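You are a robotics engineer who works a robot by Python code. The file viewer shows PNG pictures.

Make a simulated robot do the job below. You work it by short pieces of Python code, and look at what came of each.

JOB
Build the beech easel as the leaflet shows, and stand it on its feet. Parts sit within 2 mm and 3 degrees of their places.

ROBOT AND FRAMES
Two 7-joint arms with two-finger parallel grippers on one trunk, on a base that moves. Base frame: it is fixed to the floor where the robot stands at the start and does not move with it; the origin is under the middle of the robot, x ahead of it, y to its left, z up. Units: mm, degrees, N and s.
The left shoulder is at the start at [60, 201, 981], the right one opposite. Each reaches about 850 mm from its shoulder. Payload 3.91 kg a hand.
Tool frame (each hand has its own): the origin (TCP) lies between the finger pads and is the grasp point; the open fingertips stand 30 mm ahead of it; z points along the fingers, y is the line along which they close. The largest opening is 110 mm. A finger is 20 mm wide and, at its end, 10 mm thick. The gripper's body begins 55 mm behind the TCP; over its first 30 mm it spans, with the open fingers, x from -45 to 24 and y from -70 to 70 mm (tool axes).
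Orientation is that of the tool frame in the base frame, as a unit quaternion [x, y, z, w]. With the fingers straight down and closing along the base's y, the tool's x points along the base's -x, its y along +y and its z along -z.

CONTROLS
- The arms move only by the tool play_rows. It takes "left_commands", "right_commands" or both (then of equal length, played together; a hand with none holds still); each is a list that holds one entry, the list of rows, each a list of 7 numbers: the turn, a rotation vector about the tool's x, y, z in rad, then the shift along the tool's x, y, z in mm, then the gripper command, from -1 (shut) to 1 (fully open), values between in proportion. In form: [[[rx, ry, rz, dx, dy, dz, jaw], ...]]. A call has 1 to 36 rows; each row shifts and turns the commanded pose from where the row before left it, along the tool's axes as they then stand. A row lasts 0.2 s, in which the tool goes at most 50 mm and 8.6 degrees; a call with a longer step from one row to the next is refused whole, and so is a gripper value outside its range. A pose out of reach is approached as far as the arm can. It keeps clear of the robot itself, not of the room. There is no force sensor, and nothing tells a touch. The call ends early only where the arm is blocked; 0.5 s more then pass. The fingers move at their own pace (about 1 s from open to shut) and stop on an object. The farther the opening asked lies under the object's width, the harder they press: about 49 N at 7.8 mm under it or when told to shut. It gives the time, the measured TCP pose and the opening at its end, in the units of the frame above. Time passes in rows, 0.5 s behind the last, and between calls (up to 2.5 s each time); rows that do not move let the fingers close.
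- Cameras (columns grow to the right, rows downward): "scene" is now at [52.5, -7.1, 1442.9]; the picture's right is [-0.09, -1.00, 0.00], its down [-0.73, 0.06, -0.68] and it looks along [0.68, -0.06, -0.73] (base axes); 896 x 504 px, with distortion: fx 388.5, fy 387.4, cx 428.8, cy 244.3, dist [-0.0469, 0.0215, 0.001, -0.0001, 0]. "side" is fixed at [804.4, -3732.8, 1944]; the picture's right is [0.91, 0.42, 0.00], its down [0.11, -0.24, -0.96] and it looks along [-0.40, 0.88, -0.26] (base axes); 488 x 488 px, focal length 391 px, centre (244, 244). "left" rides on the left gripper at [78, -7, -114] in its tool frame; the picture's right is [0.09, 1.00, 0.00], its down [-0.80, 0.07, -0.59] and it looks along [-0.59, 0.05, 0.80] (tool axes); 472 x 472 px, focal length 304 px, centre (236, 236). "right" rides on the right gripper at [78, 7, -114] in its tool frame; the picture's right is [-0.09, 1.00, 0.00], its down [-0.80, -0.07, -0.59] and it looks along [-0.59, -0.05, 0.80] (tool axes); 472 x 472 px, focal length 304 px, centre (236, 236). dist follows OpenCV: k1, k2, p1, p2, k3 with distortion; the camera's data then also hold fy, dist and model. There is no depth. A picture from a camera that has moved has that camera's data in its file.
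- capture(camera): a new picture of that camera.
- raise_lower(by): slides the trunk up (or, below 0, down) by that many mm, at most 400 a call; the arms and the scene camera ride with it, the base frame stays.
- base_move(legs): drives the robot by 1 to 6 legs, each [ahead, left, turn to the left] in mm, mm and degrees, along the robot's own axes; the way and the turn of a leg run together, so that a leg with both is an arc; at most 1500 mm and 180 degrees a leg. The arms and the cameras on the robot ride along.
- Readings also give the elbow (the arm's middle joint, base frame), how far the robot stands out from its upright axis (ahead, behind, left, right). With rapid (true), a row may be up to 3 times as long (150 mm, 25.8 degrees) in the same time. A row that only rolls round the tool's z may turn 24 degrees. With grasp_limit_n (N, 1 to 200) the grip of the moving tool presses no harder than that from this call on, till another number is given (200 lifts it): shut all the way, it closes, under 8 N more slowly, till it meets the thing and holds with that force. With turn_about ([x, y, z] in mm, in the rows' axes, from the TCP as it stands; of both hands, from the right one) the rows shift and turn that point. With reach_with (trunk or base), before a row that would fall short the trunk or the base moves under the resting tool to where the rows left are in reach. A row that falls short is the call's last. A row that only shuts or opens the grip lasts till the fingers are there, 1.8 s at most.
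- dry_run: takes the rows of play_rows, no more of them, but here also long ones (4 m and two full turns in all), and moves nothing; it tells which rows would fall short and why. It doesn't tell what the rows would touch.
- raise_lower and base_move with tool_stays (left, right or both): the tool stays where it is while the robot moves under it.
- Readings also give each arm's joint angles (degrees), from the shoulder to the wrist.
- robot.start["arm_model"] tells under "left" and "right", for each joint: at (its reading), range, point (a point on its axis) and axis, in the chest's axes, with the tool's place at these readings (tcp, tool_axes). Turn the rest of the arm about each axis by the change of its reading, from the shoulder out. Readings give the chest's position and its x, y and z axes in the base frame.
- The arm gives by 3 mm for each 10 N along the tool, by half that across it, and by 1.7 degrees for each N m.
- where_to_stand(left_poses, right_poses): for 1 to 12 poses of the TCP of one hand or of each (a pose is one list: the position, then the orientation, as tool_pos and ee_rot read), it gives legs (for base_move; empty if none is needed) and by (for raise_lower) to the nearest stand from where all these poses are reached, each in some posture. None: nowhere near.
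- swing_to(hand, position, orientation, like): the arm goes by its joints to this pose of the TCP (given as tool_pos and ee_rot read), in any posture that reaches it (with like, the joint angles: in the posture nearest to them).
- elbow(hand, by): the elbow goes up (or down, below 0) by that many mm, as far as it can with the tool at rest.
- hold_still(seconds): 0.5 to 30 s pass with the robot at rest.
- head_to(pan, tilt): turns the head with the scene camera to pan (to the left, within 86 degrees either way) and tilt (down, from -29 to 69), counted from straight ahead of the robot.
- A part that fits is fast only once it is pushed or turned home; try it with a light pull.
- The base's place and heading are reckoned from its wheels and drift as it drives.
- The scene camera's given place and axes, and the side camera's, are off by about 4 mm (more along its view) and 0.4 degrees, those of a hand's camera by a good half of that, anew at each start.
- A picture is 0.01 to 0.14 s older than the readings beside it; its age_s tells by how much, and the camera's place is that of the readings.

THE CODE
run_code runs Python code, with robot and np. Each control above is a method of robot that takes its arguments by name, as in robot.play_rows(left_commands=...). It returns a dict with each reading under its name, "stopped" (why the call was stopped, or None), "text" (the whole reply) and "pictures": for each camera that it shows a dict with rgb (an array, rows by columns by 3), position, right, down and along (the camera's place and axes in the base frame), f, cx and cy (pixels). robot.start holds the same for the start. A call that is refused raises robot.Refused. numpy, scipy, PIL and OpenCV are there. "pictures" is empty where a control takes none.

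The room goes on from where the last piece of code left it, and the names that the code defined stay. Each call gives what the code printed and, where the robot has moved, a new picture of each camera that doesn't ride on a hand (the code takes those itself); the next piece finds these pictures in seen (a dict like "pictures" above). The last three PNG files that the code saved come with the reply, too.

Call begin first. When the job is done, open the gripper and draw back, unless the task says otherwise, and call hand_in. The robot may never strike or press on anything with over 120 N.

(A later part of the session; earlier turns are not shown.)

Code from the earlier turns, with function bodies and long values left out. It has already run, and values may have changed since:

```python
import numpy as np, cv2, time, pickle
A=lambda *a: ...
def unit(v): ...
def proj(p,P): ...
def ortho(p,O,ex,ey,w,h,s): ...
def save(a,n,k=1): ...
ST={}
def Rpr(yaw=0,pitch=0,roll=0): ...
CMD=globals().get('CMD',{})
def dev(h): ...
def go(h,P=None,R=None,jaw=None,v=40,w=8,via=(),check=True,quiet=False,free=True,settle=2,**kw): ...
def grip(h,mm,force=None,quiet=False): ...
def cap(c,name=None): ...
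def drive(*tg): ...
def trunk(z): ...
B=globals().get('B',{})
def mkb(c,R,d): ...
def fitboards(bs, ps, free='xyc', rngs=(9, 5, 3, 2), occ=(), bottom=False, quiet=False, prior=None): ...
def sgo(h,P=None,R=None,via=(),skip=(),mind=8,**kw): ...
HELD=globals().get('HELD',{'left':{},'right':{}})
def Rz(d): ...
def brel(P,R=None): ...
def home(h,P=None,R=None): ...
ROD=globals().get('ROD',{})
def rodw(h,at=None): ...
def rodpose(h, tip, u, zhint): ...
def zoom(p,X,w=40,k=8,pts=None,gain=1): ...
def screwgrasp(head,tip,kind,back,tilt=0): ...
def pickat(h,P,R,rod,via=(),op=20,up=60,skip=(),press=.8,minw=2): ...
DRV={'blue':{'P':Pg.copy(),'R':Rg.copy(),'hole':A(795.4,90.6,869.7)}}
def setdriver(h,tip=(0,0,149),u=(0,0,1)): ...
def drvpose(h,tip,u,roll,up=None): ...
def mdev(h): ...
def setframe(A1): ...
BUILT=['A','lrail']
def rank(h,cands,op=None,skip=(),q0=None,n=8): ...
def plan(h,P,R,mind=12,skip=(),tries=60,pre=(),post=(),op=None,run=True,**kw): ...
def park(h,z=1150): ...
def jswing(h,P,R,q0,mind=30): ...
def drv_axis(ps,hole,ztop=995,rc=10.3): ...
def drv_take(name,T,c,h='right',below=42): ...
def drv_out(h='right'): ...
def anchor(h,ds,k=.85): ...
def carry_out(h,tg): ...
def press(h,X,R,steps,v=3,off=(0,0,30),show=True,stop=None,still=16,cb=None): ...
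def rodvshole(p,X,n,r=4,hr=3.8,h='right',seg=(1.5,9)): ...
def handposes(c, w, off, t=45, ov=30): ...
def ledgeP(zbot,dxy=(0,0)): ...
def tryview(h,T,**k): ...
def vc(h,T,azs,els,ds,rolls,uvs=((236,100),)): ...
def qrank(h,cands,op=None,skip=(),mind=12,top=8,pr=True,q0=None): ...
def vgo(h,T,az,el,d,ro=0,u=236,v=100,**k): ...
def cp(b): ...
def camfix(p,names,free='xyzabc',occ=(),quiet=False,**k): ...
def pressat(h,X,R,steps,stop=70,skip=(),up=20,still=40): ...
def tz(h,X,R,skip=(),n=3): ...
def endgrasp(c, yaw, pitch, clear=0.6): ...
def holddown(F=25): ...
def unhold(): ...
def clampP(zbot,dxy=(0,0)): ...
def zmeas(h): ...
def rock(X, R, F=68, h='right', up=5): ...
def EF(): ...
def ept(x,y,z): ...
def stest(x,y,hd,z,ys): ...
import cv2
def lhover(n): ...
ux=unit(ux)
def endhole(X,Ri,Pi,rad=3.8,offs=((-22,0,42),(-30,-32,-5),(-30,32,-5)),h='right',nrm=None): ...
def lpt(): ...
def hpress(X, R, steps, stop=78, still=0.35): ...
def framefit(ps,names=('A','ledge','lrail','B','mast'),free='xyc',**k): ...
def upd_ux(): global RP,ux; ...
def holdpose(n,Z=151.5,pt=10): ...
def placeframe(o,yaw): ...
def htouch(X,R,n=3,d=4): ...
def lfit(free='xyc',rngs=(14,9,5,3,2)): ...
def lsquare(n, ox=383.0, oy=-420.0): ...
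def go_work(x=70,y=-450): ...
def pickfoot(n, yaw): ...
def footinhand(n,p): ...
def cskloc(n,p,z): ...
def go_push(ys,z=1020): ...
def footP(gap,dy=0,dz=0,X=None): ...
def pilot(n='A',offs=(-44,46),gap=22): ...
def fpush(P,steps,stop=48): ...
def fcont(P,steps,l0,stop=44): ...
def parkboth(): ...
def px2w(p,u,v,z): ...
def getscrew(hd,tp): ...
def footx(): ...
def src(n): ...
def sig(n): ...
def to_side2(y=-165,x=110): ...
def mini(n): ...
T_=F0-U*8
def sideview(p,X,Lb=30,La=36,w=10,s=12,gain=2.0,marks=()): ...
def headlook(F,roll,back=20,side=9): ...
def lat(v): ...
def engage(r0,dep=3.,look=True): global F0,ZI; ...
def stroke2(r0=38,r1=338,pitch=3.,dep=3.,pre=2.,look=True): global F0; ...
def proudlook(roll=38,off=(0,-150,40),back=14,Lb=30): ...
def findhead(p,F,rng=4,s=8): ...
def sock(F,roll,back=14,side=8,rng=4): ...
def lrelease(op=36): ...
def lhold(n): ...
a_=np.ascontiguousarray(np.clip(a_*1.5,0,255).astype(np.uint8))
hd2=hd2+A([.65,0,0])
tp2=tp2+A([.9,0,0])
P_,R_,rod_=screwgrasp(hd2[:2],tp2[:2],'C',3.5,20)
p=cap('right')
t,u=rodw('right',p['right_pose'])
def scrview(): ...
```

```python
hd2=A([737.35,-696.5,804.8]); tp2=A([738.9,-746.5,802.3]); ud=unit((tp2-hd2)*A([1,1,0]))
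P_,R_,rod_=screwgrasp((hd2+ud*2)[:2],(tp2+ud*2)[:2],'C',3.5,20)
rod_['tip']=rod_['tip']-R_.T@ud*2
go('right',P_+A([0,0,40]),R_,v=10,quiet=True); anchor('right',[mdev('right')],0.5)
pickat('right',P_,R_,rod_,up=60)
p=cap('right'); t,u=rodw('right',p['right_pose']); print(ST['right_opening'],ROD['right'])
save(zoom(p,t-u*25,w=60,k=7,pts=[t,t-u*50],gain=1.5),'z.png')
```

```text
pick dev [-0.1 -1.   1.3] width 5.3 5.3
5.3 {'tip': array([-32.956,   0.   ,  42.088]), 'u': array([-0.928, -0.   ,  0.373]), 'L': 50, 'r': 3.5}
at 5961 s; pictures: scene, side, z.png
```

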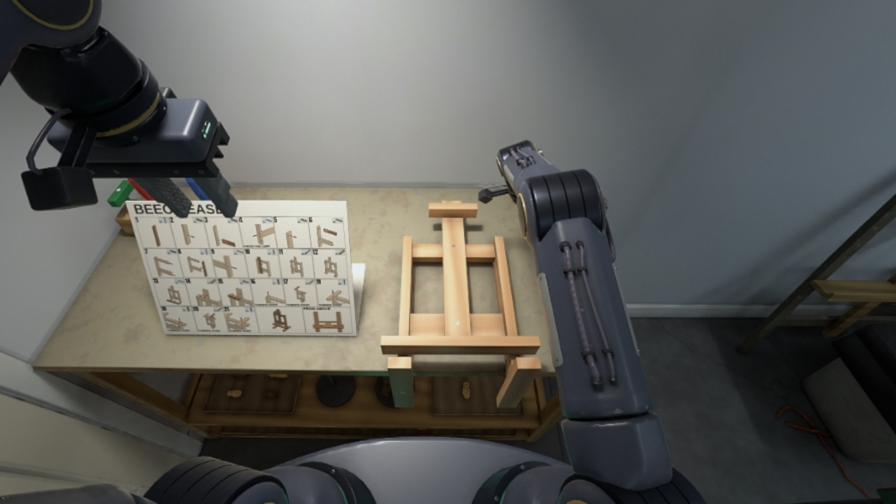

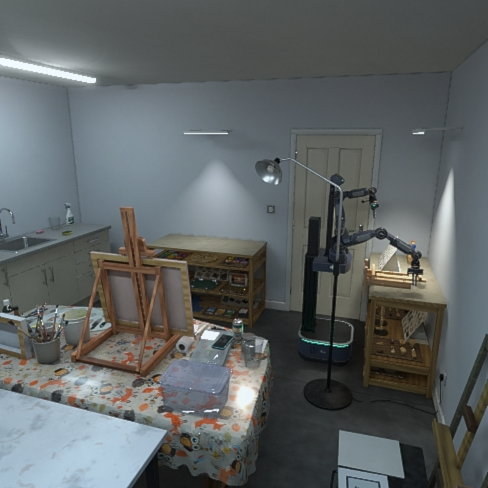

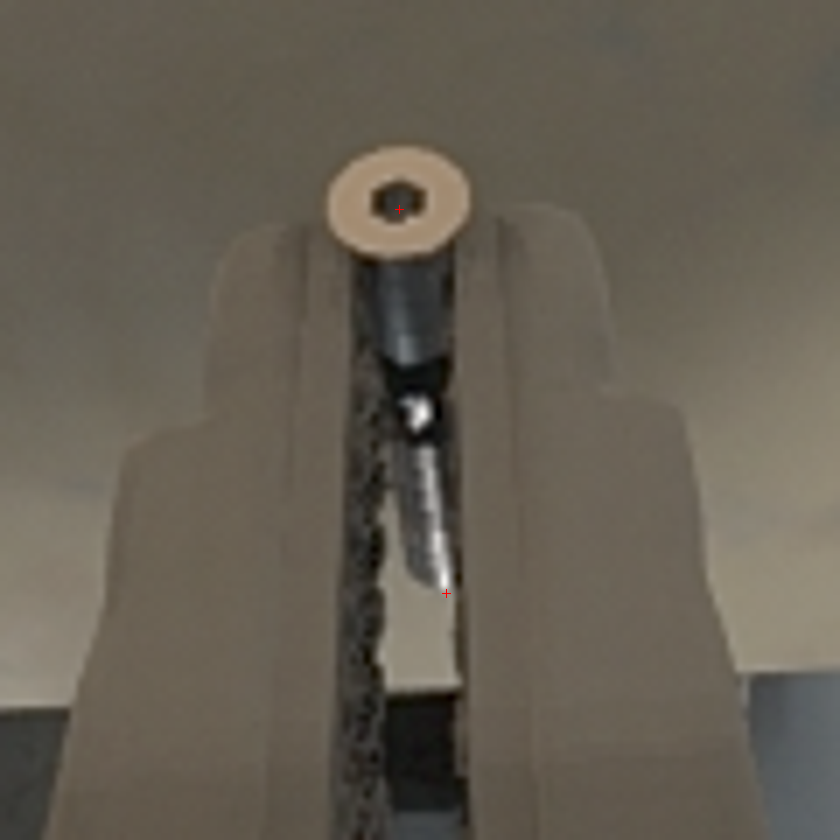

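```python
Tq=A([500,-580,1080.]); Pq,Rq=rodpose('right',Tq,A([1.,0,0]),(0,0,-1))
_=plan('right',Pq,Rq,mind=20,pre=[(A([690,-720,1020]),Rpr(-60,10))]); anchor('right',[mdev('right')],.7)
pl=vgo('left',Tq-A([22,0,0]),-90,0,195,0,236,100)
t,u=rodw('right',pl['right_pose']); U=u
save(sideview(pl,t,Lb=56,La=8,w=12,s=14,gain=1.0,marks=[t,t-u*25,t-u*50]),'z.png'); print(t,u)
```

```text
plan right try 0 {}
plan left try 36 {'ohand': (12, 'hand')}
[ 499.904 -580.749 1078.854] [ 1.  0. -0.]
at 5969 s; pictures: scene, side, z.png
```

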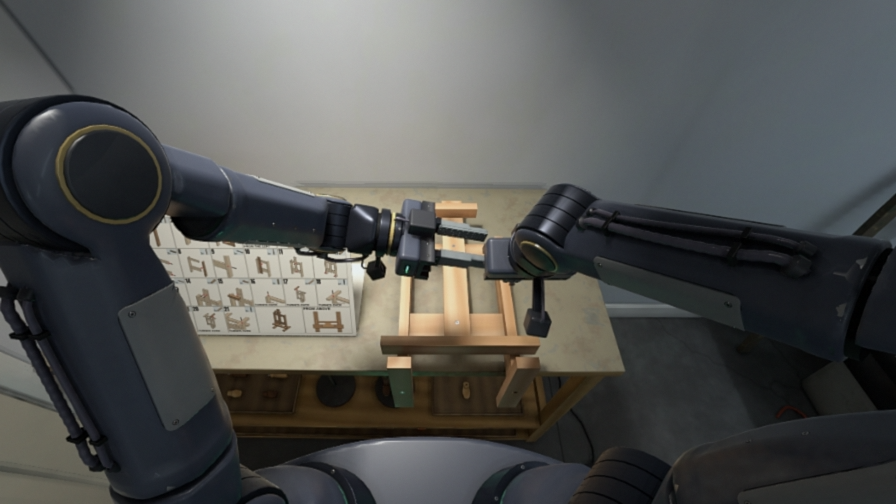

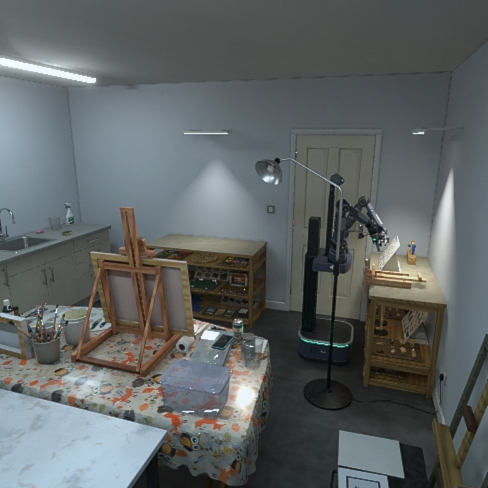

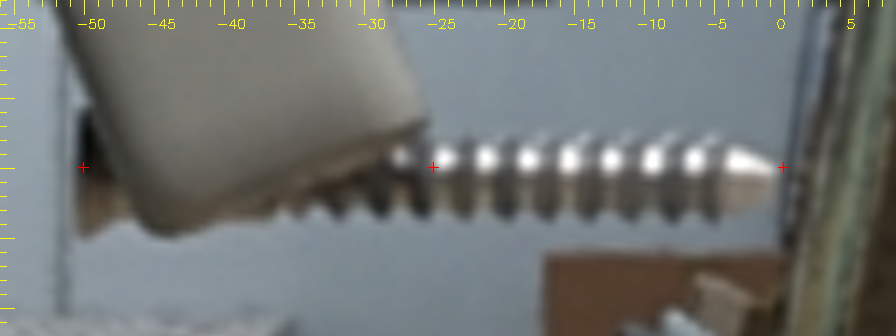

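```python
Pl,Rl=CMD['left']; go('left',Pl+A([0,130,20]),Rl,v=25,quiet=True)
park('left'); park('right'); print(ST['right_opening'])
go_push(-629)
ps=cap('scene'); r=fitboards([cp(B[k]) for k in BUILT],[ps],free='xyc'); setframe(r[0]); upd_ux(); print(EF()[0],ux)
r=lhover('B'); setframe(r[0]); upd_ux(); print(EF()[0],ux)
```

```text
left home None [-8.1, -10.6, 6.9, 113.1, -21.3, 73.6, 18.8]
plan right try 0 {}
right home None [-10.7, -10.5, 3.8, 112.8, -21.8, 73.9, 18.2]
5.3
base (array([-148.6, -294. ]), np.float64(-50.95), 1129.9)
plan left try 0 {}
register n 224 shift [ 2.83 -4.45 -0.39] med res 0.3
register n 219 shift [ 0.04 -0.18  0.01] med res 0.3
(array([-145.7, -298.6]), np.float64(-51.32), 1020.1)
fit xyc [ 1.26 -0.7   0.1 ] n 659 inl 0.95 c [ 558.3 -404.9  827.6] d [339.4  56.   20. ] ax [ 1.    -0.001  0.   ]
[ 388.284 -414.68   827.6  ] [ 1.    -0.001  0.   ]
plan left try 0 {}
fit xyc [ 0.26 -1.65 -0.03] n 264 inl 0.88 c [ 558.6 -406.6  827.6] d [339.4  56.   20. ] ax [ 1.    -0.002  0.   ]
[ 388.54  -416.256  827.6  ] [ 1.    -0.002  0.   ]
at 5998 s; pictures: scene, side, o.png
```

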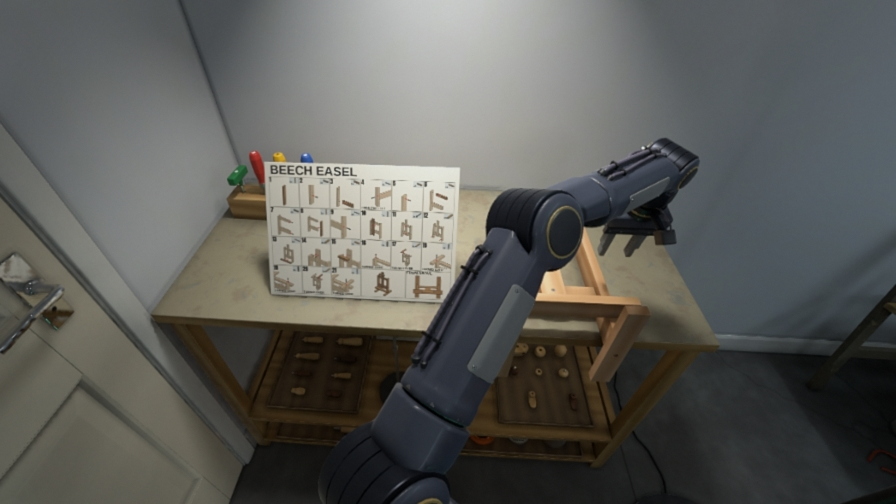

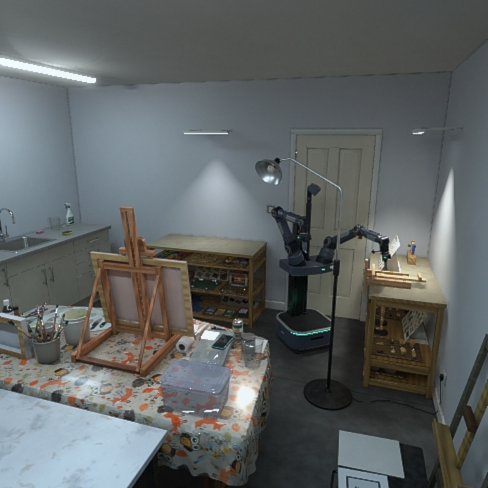

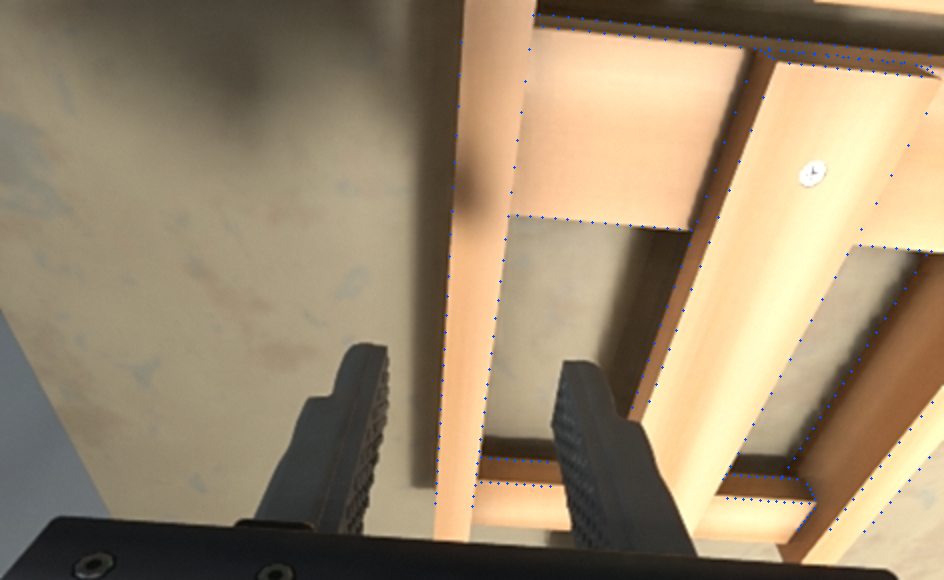

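```python
grip('left',38,quiet=True); lhold('B'); lfit()
Ff=ept(209.3,15,-20); U=ux.copy()
sv=HELD['right']; HELD['right']={}
for d in (18,21,22.5):
    _=rank('right',[((d,),*rodpose('right',Ff+U*d,U,(0,0,-1)))],op=5.3)
HELD['right']=sv
Pi,Ri=rodpose('right',Ff-U*5,U,(0,0,-1))
_=plan('right',Pi+A([-60,0,30]),Ri,mind=20); print(ST['right_joint angles'])
Y,rs=endhole(Ff,Ri,Pi,rad=4.2,offs=((-20,48,10),(-8,0,62),(-20,-38,10))); print(Y-Ff)
```

```text
left at [ 539.8 -625.1  844.1] err [0.1 0.7 1.5] rot [-0.  -0.   0.2] open 37.9 elb [ 316. -391. 1139.] 
left opening 19.6 dev [-0.4  1.4  0.8] [0.3 0.2 0.1]
fit xyc [-0.12  0.91 -0.03] n 445 inl 0.73 c [ 558.4 -405.6  827.6] d [339.4  56.   20. ] ax [ 1.    -0.002  0.   ]
origin [ 388.414 -415.243  827.6  ] yaw -0.13
right (18,) 0.0 {'f2': (7, 'hand'), 'B': (28, 'hand'), 'table': (59, 'hand')} [-32, 70, 4, 65, -22, 38, -4] [-5, -609, 1188]
right (21,) 0.0 {'f2': (4, 'hand'), 'B': (25, 'hand'), 'table': (56, 'hand')} [-32, 70, 4, 64, -22, 38, -5] [-3, -608, 1186]
right (22.5,) 0.0 {'f2': (3, 'hand'), 'B': (24, 'hand'), 'table': (55, 'hand')} [-32, 70, 4, 63, -22, 38, -5] [-3, -608, 1185]
plan right try 0 {}
[-23.5, 55.0, 13.3, 87.7, -39.0, 32.9, 8.4]
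   (-20, 48, 10) [ 367.93 -624.25  811.98] 4.800000000000001 0.24
   (-8, 0, 62) [ 367.92 -628.37  814.35] 3.6 0.18
   (-20, -38, 10) [ 367.93 -625.12  812.72] 4.600000000000001 0.22
hole [ 369.07 -625.99  812.07]
[ 1.141 -1.499 -0.533]
at 6011 s; pictures: scene, side, o.png, z.png
```

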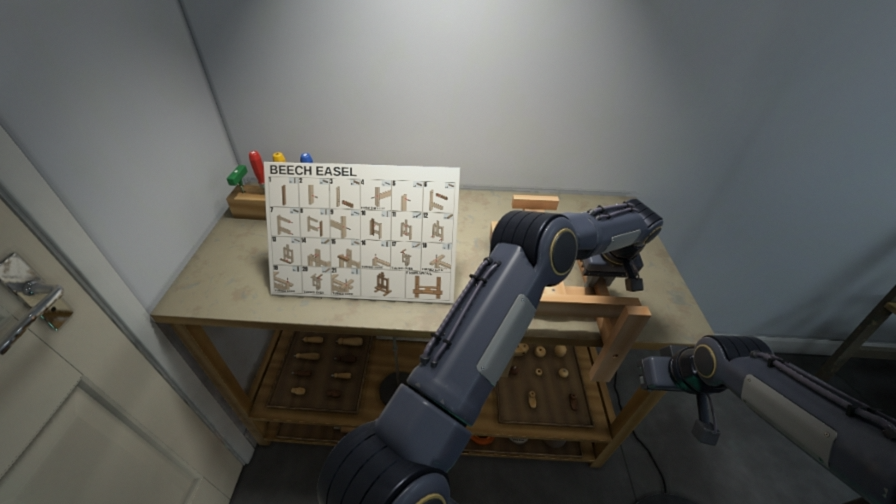

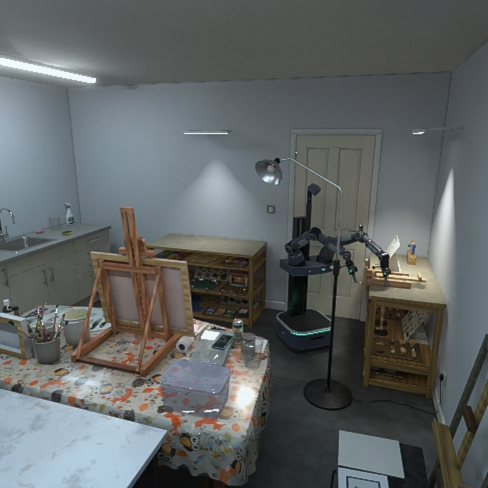

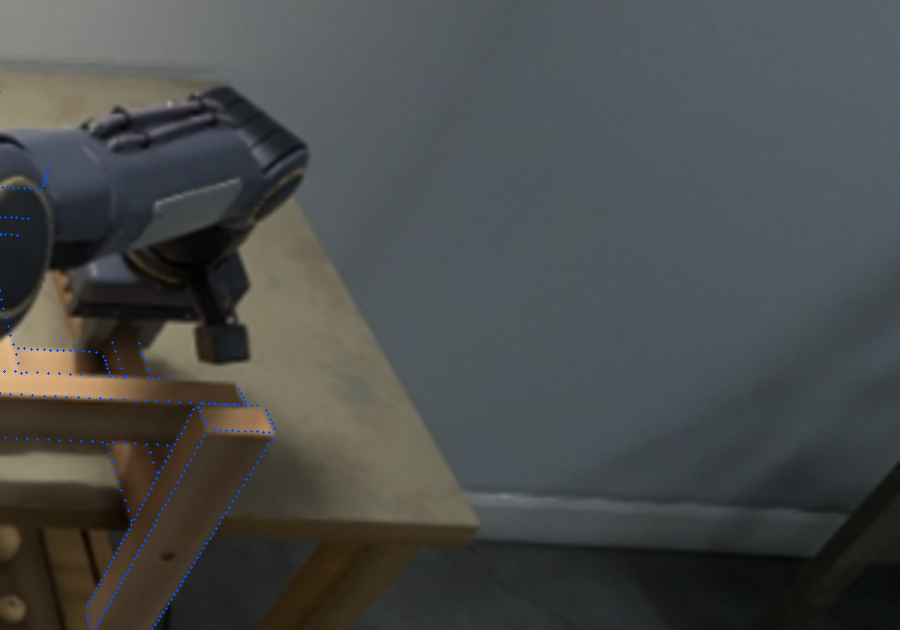

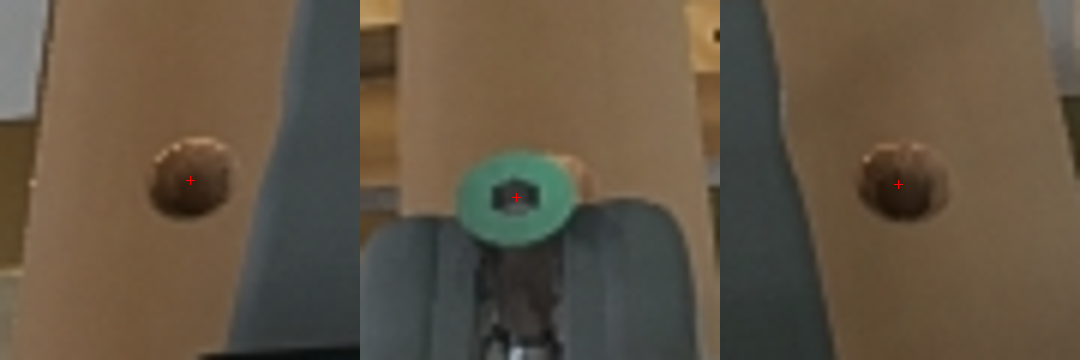

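```python
Y,rs=endhole(Ff,Ri,Pi,rad=5.2,offs=((-15,-42,0),(-5,0,88),(-15,52,0))); print(Y-Ff)
```

```text
(-15, -42, 0) [ 367.92 -626.12  812.85] 4.6000000000000005 0.23
   (-5, 0, 88) [ 367.92 -625.37  814.35] 4.800000000000001 0.23
   (-15, 52, 0) [ 367.93 -624.87  812.6 ] 4.800000000000001 0.27
hole [ 369.12 -625.52  812.24]
[ 1.192 -1.027 -0.364]
at 6014 s; pictures: scene, side, z.png
```

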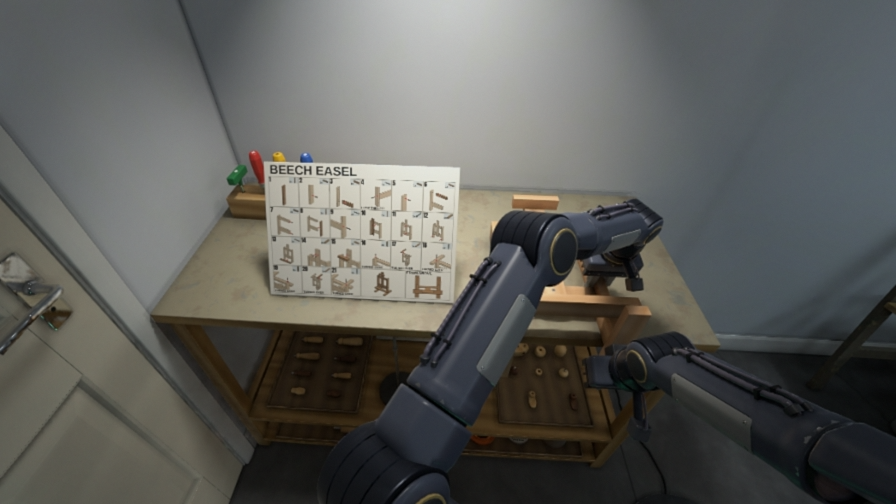

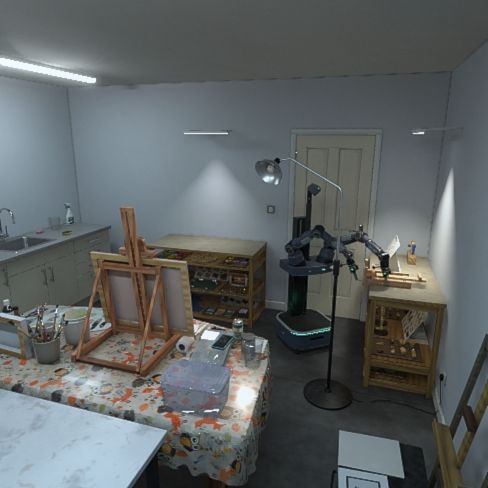

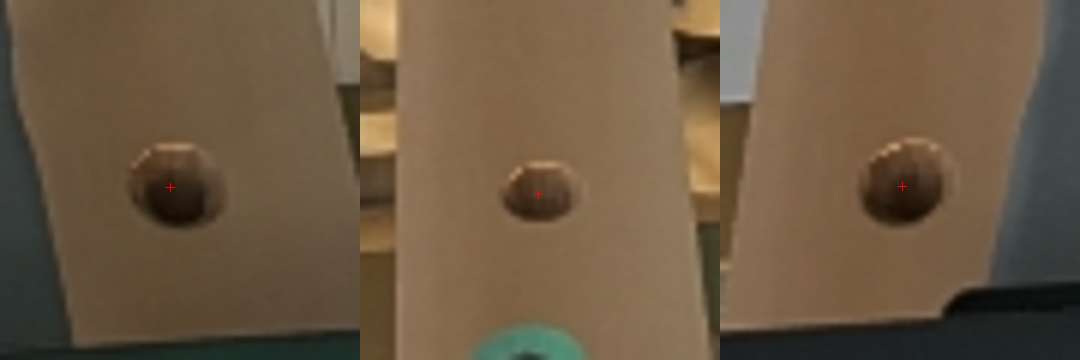

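```python
Yh=A([369.1,-625.0,812.2])
Pi,Ri=rodpose('right',Yh,U,(0,0,-1))
sgo('right',Pi-U*12,Ri,v=15,quiet=True,mind=5); ds=[mdev('right')]; go('right',Pi-U*8,Ri,v=4,quiet=True); ds.append(mdev('right')); anchor('right',ds); go('right',Pi-U*4,Ri,v=4,quiet=True)
l0=lpt()
for s in (0,3,7,12,17,19.5,21,22.5,24,25.5):
    go('right',Pi+U*s,Ri,v=3,quiet=True,free=False)
    m=zmeas('right')-Pi; w=m@U; print(s,'went %.1f lag %.1f'%(w,s-w),lat(m).round(1),dev('right')[1],(lpt()-l0).round(1),ST['right_opening'])
    if s-w>1.8: break
p=cap('right'); t,u=rodw('right',p['right_pose']); save(zoom(p,t-u*35,w=50,k=8,pts=[t-u*50,Yh],gain=1.5),'z.png')
```

```text
0 went 0.5 lag -0.5 [-0.  -0.4  0.8] [ 0.   0.1 -0.2] [-0.  0. -0.] 5.3
3 went 2.2 lag 0.8 [ 0.   0.5 -0. ] [ 0.   0.1 -0.2] [-0.  0. -0.] 5.3
7 went 6.4 lag 0.6 [0.  0.4 1.2] [ 0.   0.2 -0. ] [0. 0. 0.] 5.3
12 went 12.1 lag -0.1 [0.  0.6 0. ] [-0.1 -0.  -0.2] [0.7 0.8 2. ] 5.3
17 went 14.4 lag 2.6 [0.  0.1 0.9] [-0.   0.4 -0.3] [0.6 0.8 2. ] 5.3
at 6022 s; pictures: scene, side, z.png
```

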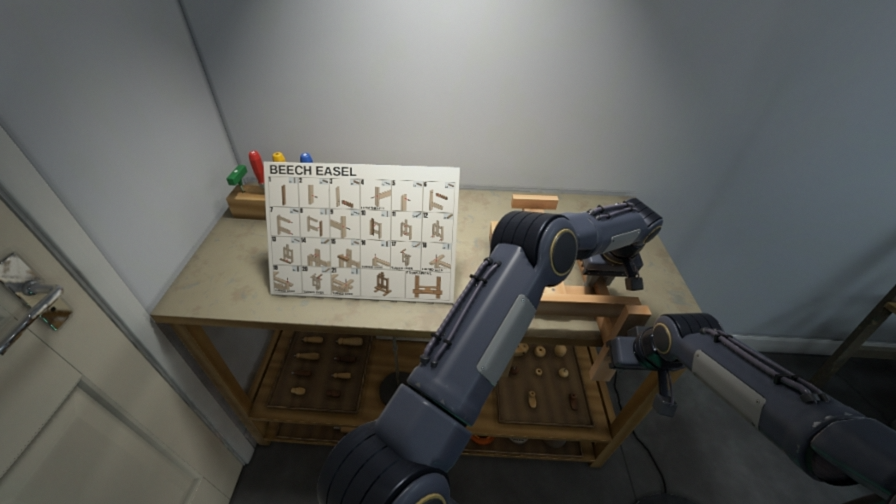

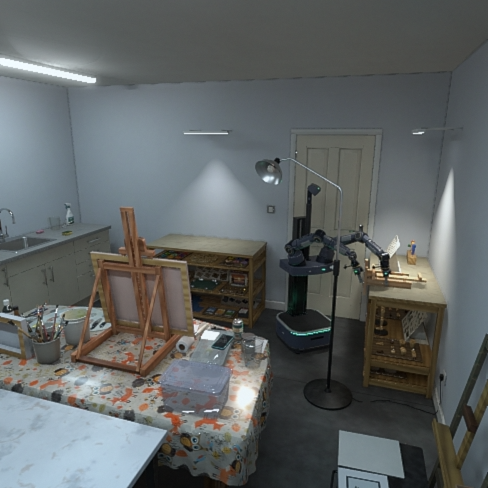

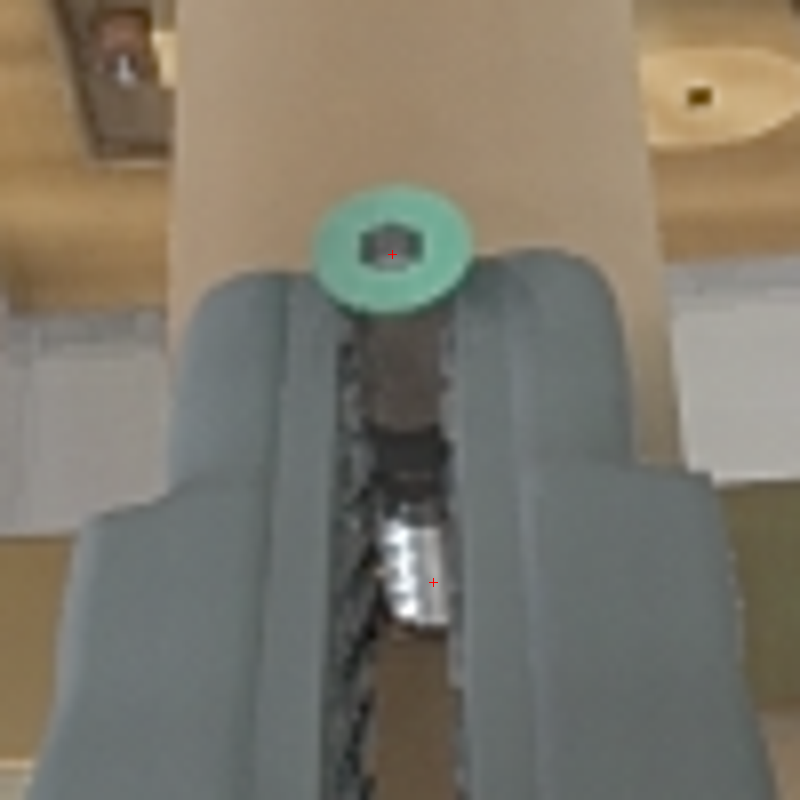

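```python
def probe(s,dy,dz):
    go('right',Pi+U*s+A([0,dy,dz]),Ri,v=2,quiet=True,free=False)
    m=zmeas('right')-Pi; w=m@U; print(s,dy,dz,'went %.1f lag %.1f'%(w,s-w),(lat(m)-A([0,dy,dz])).round(1),dev('right')[1],(lpt()-l0).round(1),ST['right_opening']); return w
for dy,dz in ((0,.8),(0,-.8),(.8,0),(-.8,0),(0,0)): probe(17.5,dy,dz)
```

```text
17.5 0 0.8 went 15.8 lag 1.7 [ 0.   0.3 -0.7] [-0.   0.4 -0.3] [0.6 0.8 2. ] 5.3
17.5 0 -0.8 went 16.1 lag 1.4 [0.  1.3 1.1] [-0.2  0.1 -0.2] [0.6 0.9 2. ] 5.3
17.5 0.8 0 went 16.2 lag 1.3 [0.  0.5 0.3] [-0.2  0.1 -0.2] [0.6 0.8 2. ] 5.3
17.5 -0.8 0 went 15.7 lag 1.8 [ 0.   0.8 -0.2] [-0.1  0.2 -0.1] [0.6 0.8 2. ] 5.3
17.5 0 0 went 16.6 lag 0.9 [0.  0.4 0.4] [-0.1  0.1 -0.1] [0.5 0.9 2. ] 5.3
at 6026 s; pictures: scene, side
```

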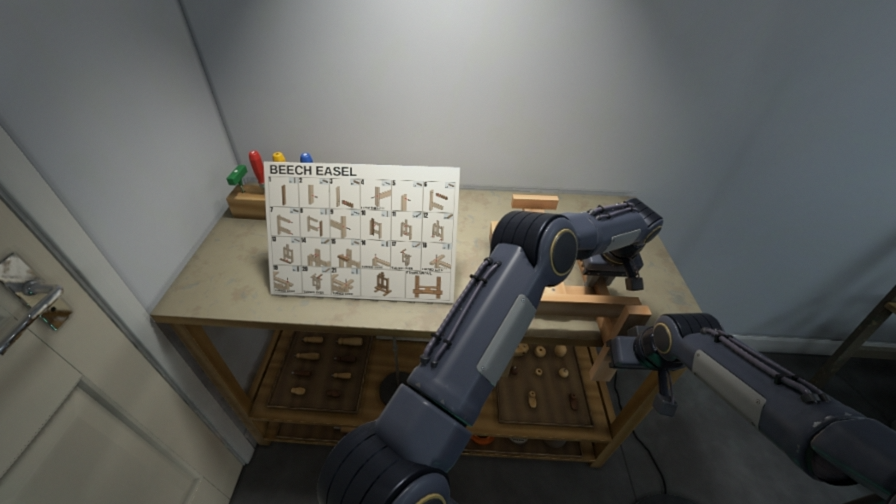

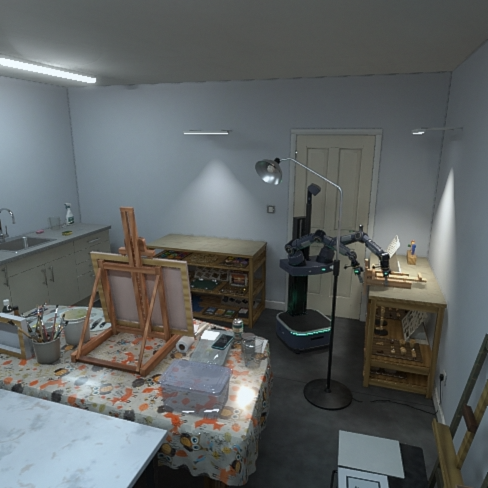

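```python
for s,dy,dz in ((20,.8,.2),(22,.8,.2),(24,.8,.2),(24,.8,.8),(24,.8,-.3),(25.5,.8,.2)):
    w=probe(s,dy,dz)
    if s-w>3.2: break
p=cap('right'); t,u=rodw('right',p['right_pose']); save(zoom(p,t-u*35,w=50,k=8,pts=[t-u*50,Yh],gain=1.5),'z.png')
```

```text
20 0.8 0.2 went 19.3 lag 0.7 [ 0.  -0.6  1.1] [-0.1  0.2 -0.2] [0.5 0.9 2. ] 5.3
22 0.8 0.2 went 20.7 lag 1.3 [ 0.  -0.1  0.5] [-0.1  0.2 -0.2] [0.5 0.9 2. ] 5.3
24 0.8 0.2 went 22.9 lag 1.1 [0.  0.1 0.9] [-0.1  0.2 -0.2] [0.5 0.9 2. ] 5.3
24 0.8 0.8 went 22.9 lag 1.1 [0.  0.1 0.3] [-0.1  0.1 -0.2] [0.5 0.8 2. ] 5.3
24 0.8 -0.3 went 23.4 lag 0.6 [0.  1.3 1.7] [-0.1  0.  -0.2] [0.4 0.9 2. ] 5.3
25.5 0.8 0.2 went 23.6 lag 1.9 [ 0.  -0.   1.4] [-0.   0.2 -0.3] [0.4 0.9 2. ] 5.3
at 6030 s; pictures: scene, side, z.png
```

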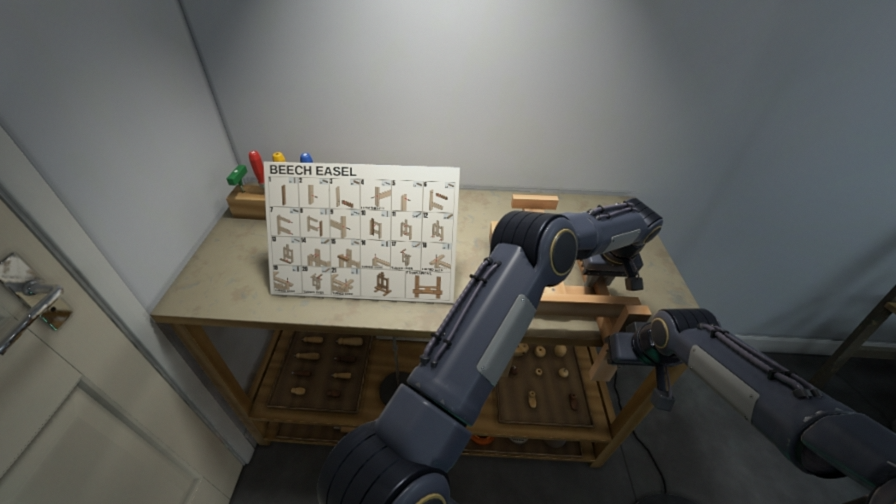

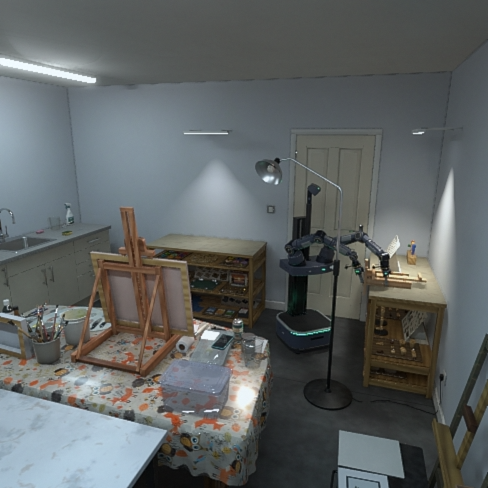

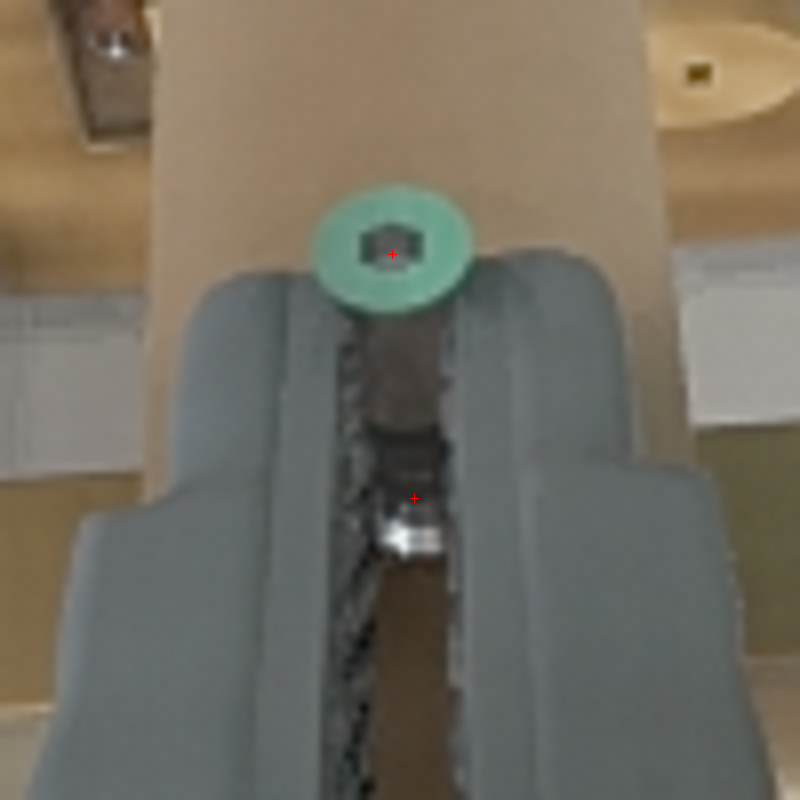

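```python
probe(24,.8,.4); grip('right',22); HELD['right']={}
Pc,Rc=CMD['right']; go('right',Pc+A([-14,0,30]),Rc,v=8,quiet=True); go('right',Pc+A([-60,-40,45]),Rc,v=20,quiet=True)
p=cap('right'); Ff=Yh+A([0,.8,0]); save(sideview(p,Ff,Lb=36,La=10,w=10,s=14,gain=1.5,marks=[Ff]),'z.png')
B['scr']=mkb(Ff-U*14,np.eye(3),(28,10,10))
lrelease(40); lfit(); parkboth()
P,R=brel([400,-240,1160],Rpr(0,25)); home('right',P,R)
trunk(1132); drive((-70,-200,10)); to_side2()
```

```text
24 0.8 0.4 went 23.6 lag 0.4 [ 0.  -0.   1.2] [-0.   0.2 -0.3] [0.4 0.9 2. ] 5.3
right opening 22.3 dev [-1.1  0.7  1.3] [-0.   0.4 -0.3]
left opening 39.6 dev [-0.5 -0.6  0. ] [-0.   0.1  0.3]
fit xyc [ 1.09 -0.1   0.25] n 706 inl 0.85 c [ 559.5 -405.7  827.6] d [339.4  56.   20. ] ax [1.    0.002 0.   ]
origin [ 389.549 -416.084  827.6  ] yaw 0.11
plan left try 0 {}
left home None [-13.3, -9.8, 9.1, 93.2, -20.7, 94.0, 19.0]
plan right try 0 {}
plan right try 0 {}
right home None [-13.0, -9.6, 8.8, 93.1, -20.6, 93.8, 17.7]
right home None [-10.5, -8.2, 5.1, 101.1, -25.4, 68.5, 16.7]
base (array([ -70.9, -196.3]), np.float64(9.68), 1130.1)
base (array([ 113.8, -159.3]), np.float64(75.18), 1130.0)
register n 165 shift [-3.44  2.58  2.08] med res 0.21
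register n 151 shift [ 0.05 -0.25  0.03] med res 0.19
(array([ 110.4, -157. ]), np.float64(77.28), 1130.0)
at 6069 s; pictures: scene, side, z.png, o.png
```

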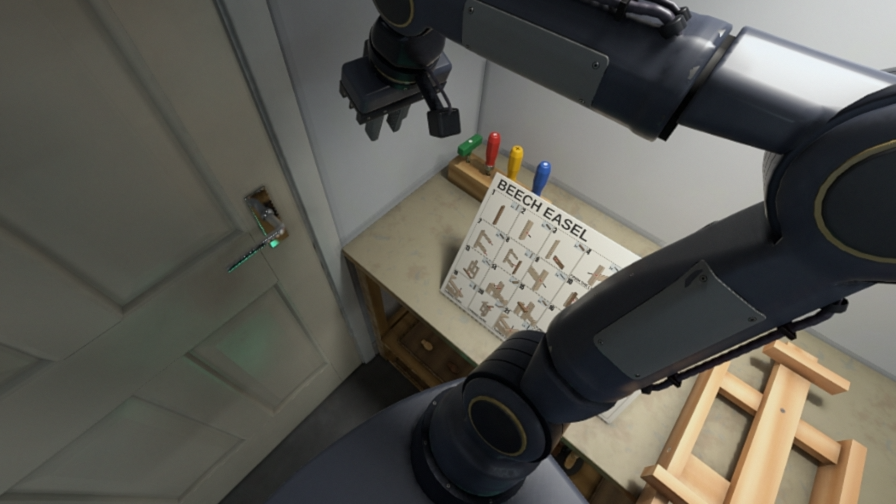

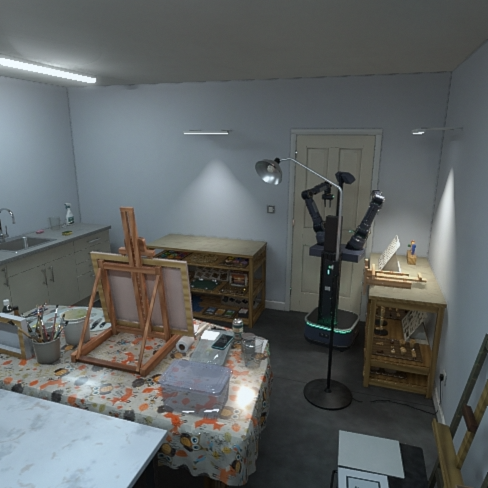

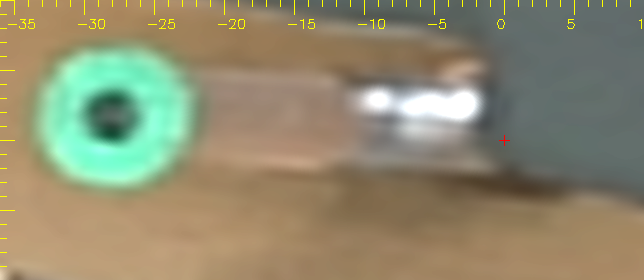

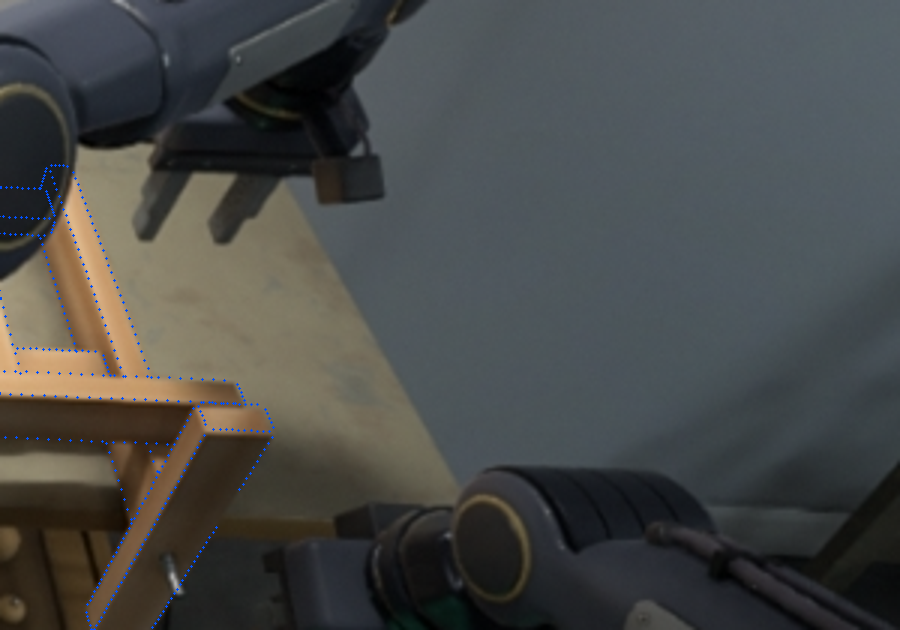

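```python
h='right'
grip(h,48,quiet=True)
hole=DRV['blue']['hole']
_=plan(h,A([790,75,1085]),Rpr(90,0),op=48,pre=[(A([760,-20,1230]),Rpr(80,15))],mind=20)
anchor(h,[mdev(h)],.6)
p1=cap(h)
sgo(h,A([815,105,1060]),Rpr(90,0),quiet=True)
p2=cap(h)
sgo(h,A([770,90,1060]),Rpr(90,0),quiet=True)
p3=cap(h)
T,c=drv_axis([p1,p2,p3],hole)
tops=[np.ascontiguousarray(ortho(q,T-A([16,-16,0]),A([1.,0,0]),A([0,-1.,0]),32,32,12)) for q in (p1,p2,p3)]
save(np.hstack([zoom(q,(T+c)/2,70,4,pts=[T,c,hole]) for q in (p1,p2,p3)]),'z.png'); save(np.hstack(tops),'t.png')
```

```text
plan right try 0 {}
rod offs [2.1, 2.25, 1.25] -> [-2.1  -1.51  0.  ]
top [796.72  90.42 993.94] [0.21, 0.1, 0.33] collar [794.31  89.   897.  ]
at 6077 s; pictures: scene, side, z.png, t.png
```

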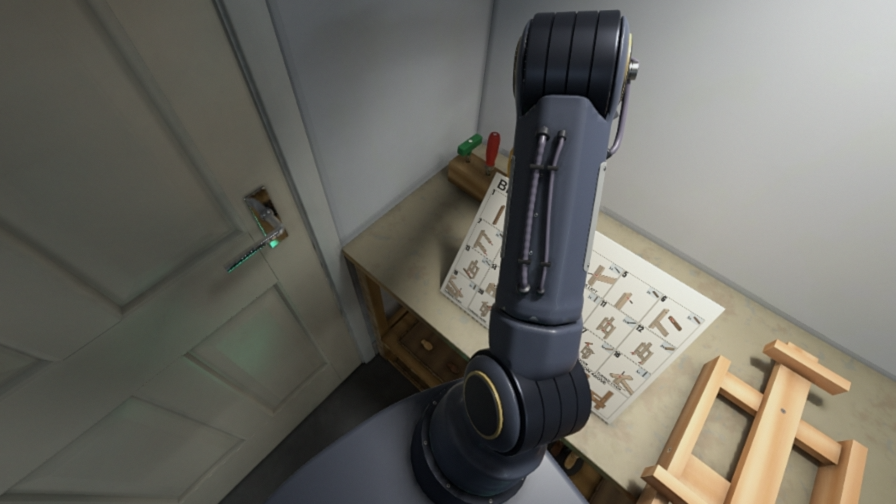

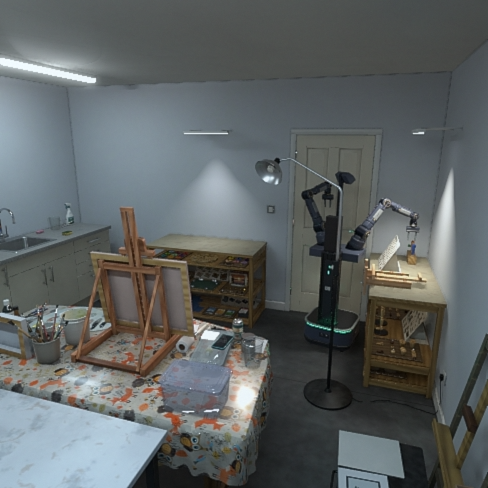

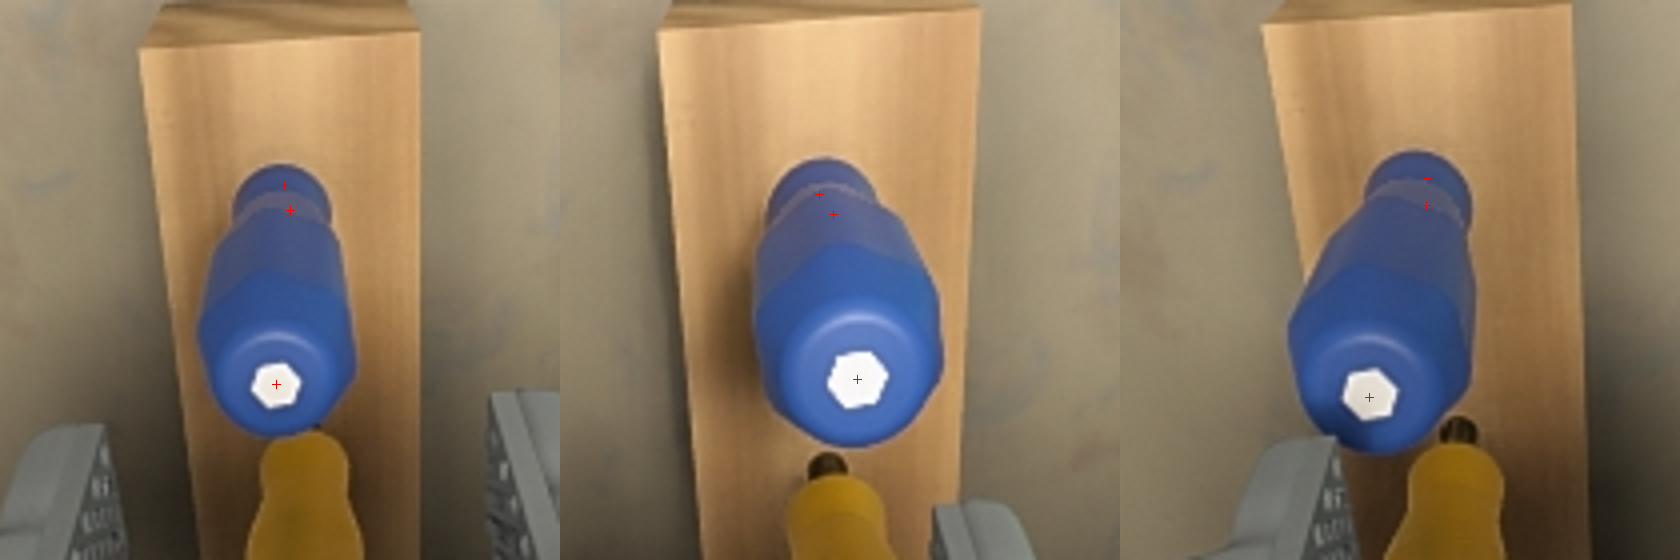

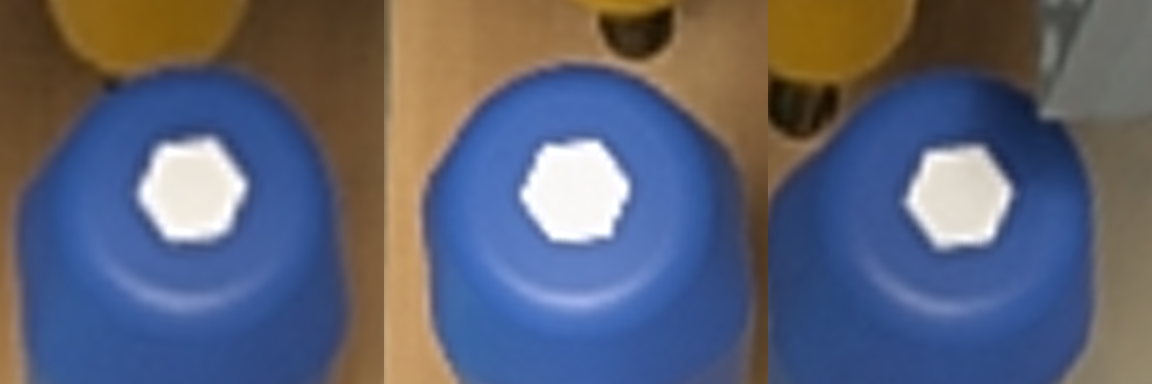

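```python
c=A([795.8,89.9,897.])
drv_take('blue',T,c); setdriver(h,(0.3,0,149))
pr=cap(h); t,u=rodw(h,pr['right_pose']); save(zoom(pr,t-u*30,40,8,pts=[t,t-u*40,t-u*70],gain=1.2),'z.png')
drv_out(); print(ST['right_joint angles'],ST['right_opening'])
drive((-40,-170,75)); drive((-70,-200,10)); 
go_push(-629)
ps=cap('scene'); r=fitboards([cp(B[k]) for k in BUILT],[ps],free='xyc'); setframe(r[0]); upd_ux(); print(EF()[0],ux)
```

```text
right opening 27.5 dev [-0.1 -1.1 -0.2] [0.2 0.1 0.1]
[13.6, -8.8, 25.7, 100.7, -21.2, 66.7, 13.1] 27.5
base (array([ -46.3, -172.4]), np.float64(74.68), 1130.0)
base (array([ -66. , -197.9]), np.float64(11.78), 1129.7)
base (array([-156.6, -298. ]), np.float64(-51.52), 1129.3)
plan left try 0 {}
register n 222 shift [ 2.01  7.74 -1.65] med res 0.15
register n 219 shift [-0.02  0.14 -0.01] med res 0.07
(array([-154.6, -290.1]), np.float64(-53.18), 1019.9)
fit xyc [-0.88  1.62 -0.07] n 660 inl 0.94 c [ 558.6 -404.1  827.6] d [339.4  56.   20. ] ax [1.    0.001 0.   ]
[ 388.655 -414.248  827.6  ] [1.    0.001 0.   ]
at 6112 s; pictures: scene, side, z.png
```

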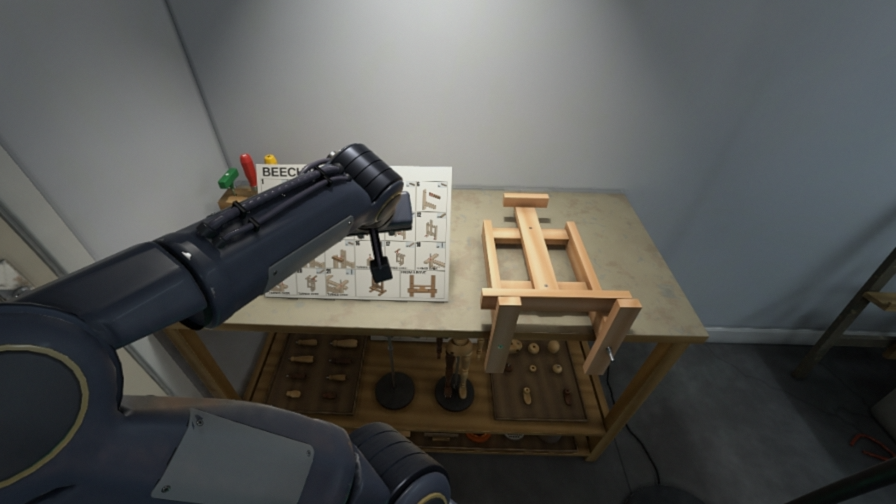

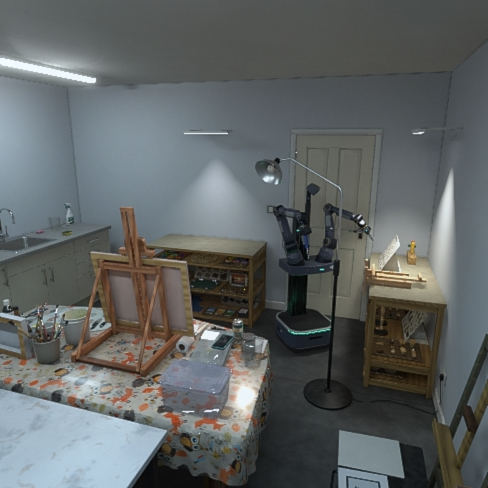

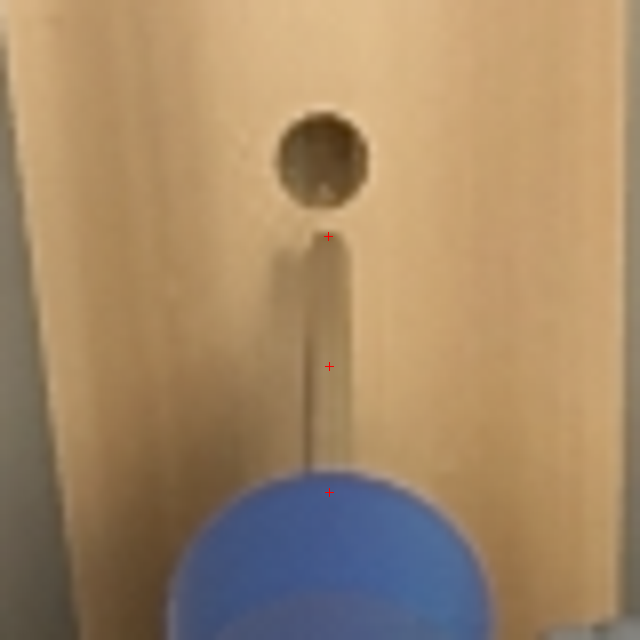

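```python
setdriver(h,(-1.6,0,149))
Ff=ept(209.3,15,-20); U=ux.copy(); F0=Ff-U*27.5+A([0,0,-1.5]); B['scr']=mkb(Ff-U*14,np.eye(3),(28,10,10))
P,R=drvpose(h,F0-U*110,U,188)
jswing(h,P,R,A([-3,75,-4,115,-49,-84,-9.]),mind=40); ROLL=188
T_=F0-U*8
_=qrank('left',vc('left',T_,(-85,-75),(10,20),(190,220),(0,30),((236,100),(310,100))),mind=30,top=10)
```

```text
jswing [  1.  75.  -9. 123. -56. -92. -14.] 0.0 {}
Traceback (most recent call last):
  File "code530", line 4, in <module>
    jswing(h,P,R,A([-3,75,-4,115,-49,-84,-9.]),mind=40); ROLL=188
    ~~~~~~^^^^^^^^^^^^^^^^^^^^^^^^^^^^^^^^^^^^^^^^^^^^^
  File "code163", line 10, in jswing
    r=upd(robot.swing_to(hand=h,position=toB(P).tolist(),orientation=quat(WB['R'].T@R),like=q.tolist()))
          ~~~~~~~~~~~~~~^^^^^^^^^^^^^^^^^^^^^^^^^^^^^^^^^^^^^^^^^^^^^^^^^^^^^^^^^^^^^^^^^^^^^^^^^^^^^^^
Refused: it found no way there; nothing moved
at 6112 s; pictures: scene, side
```

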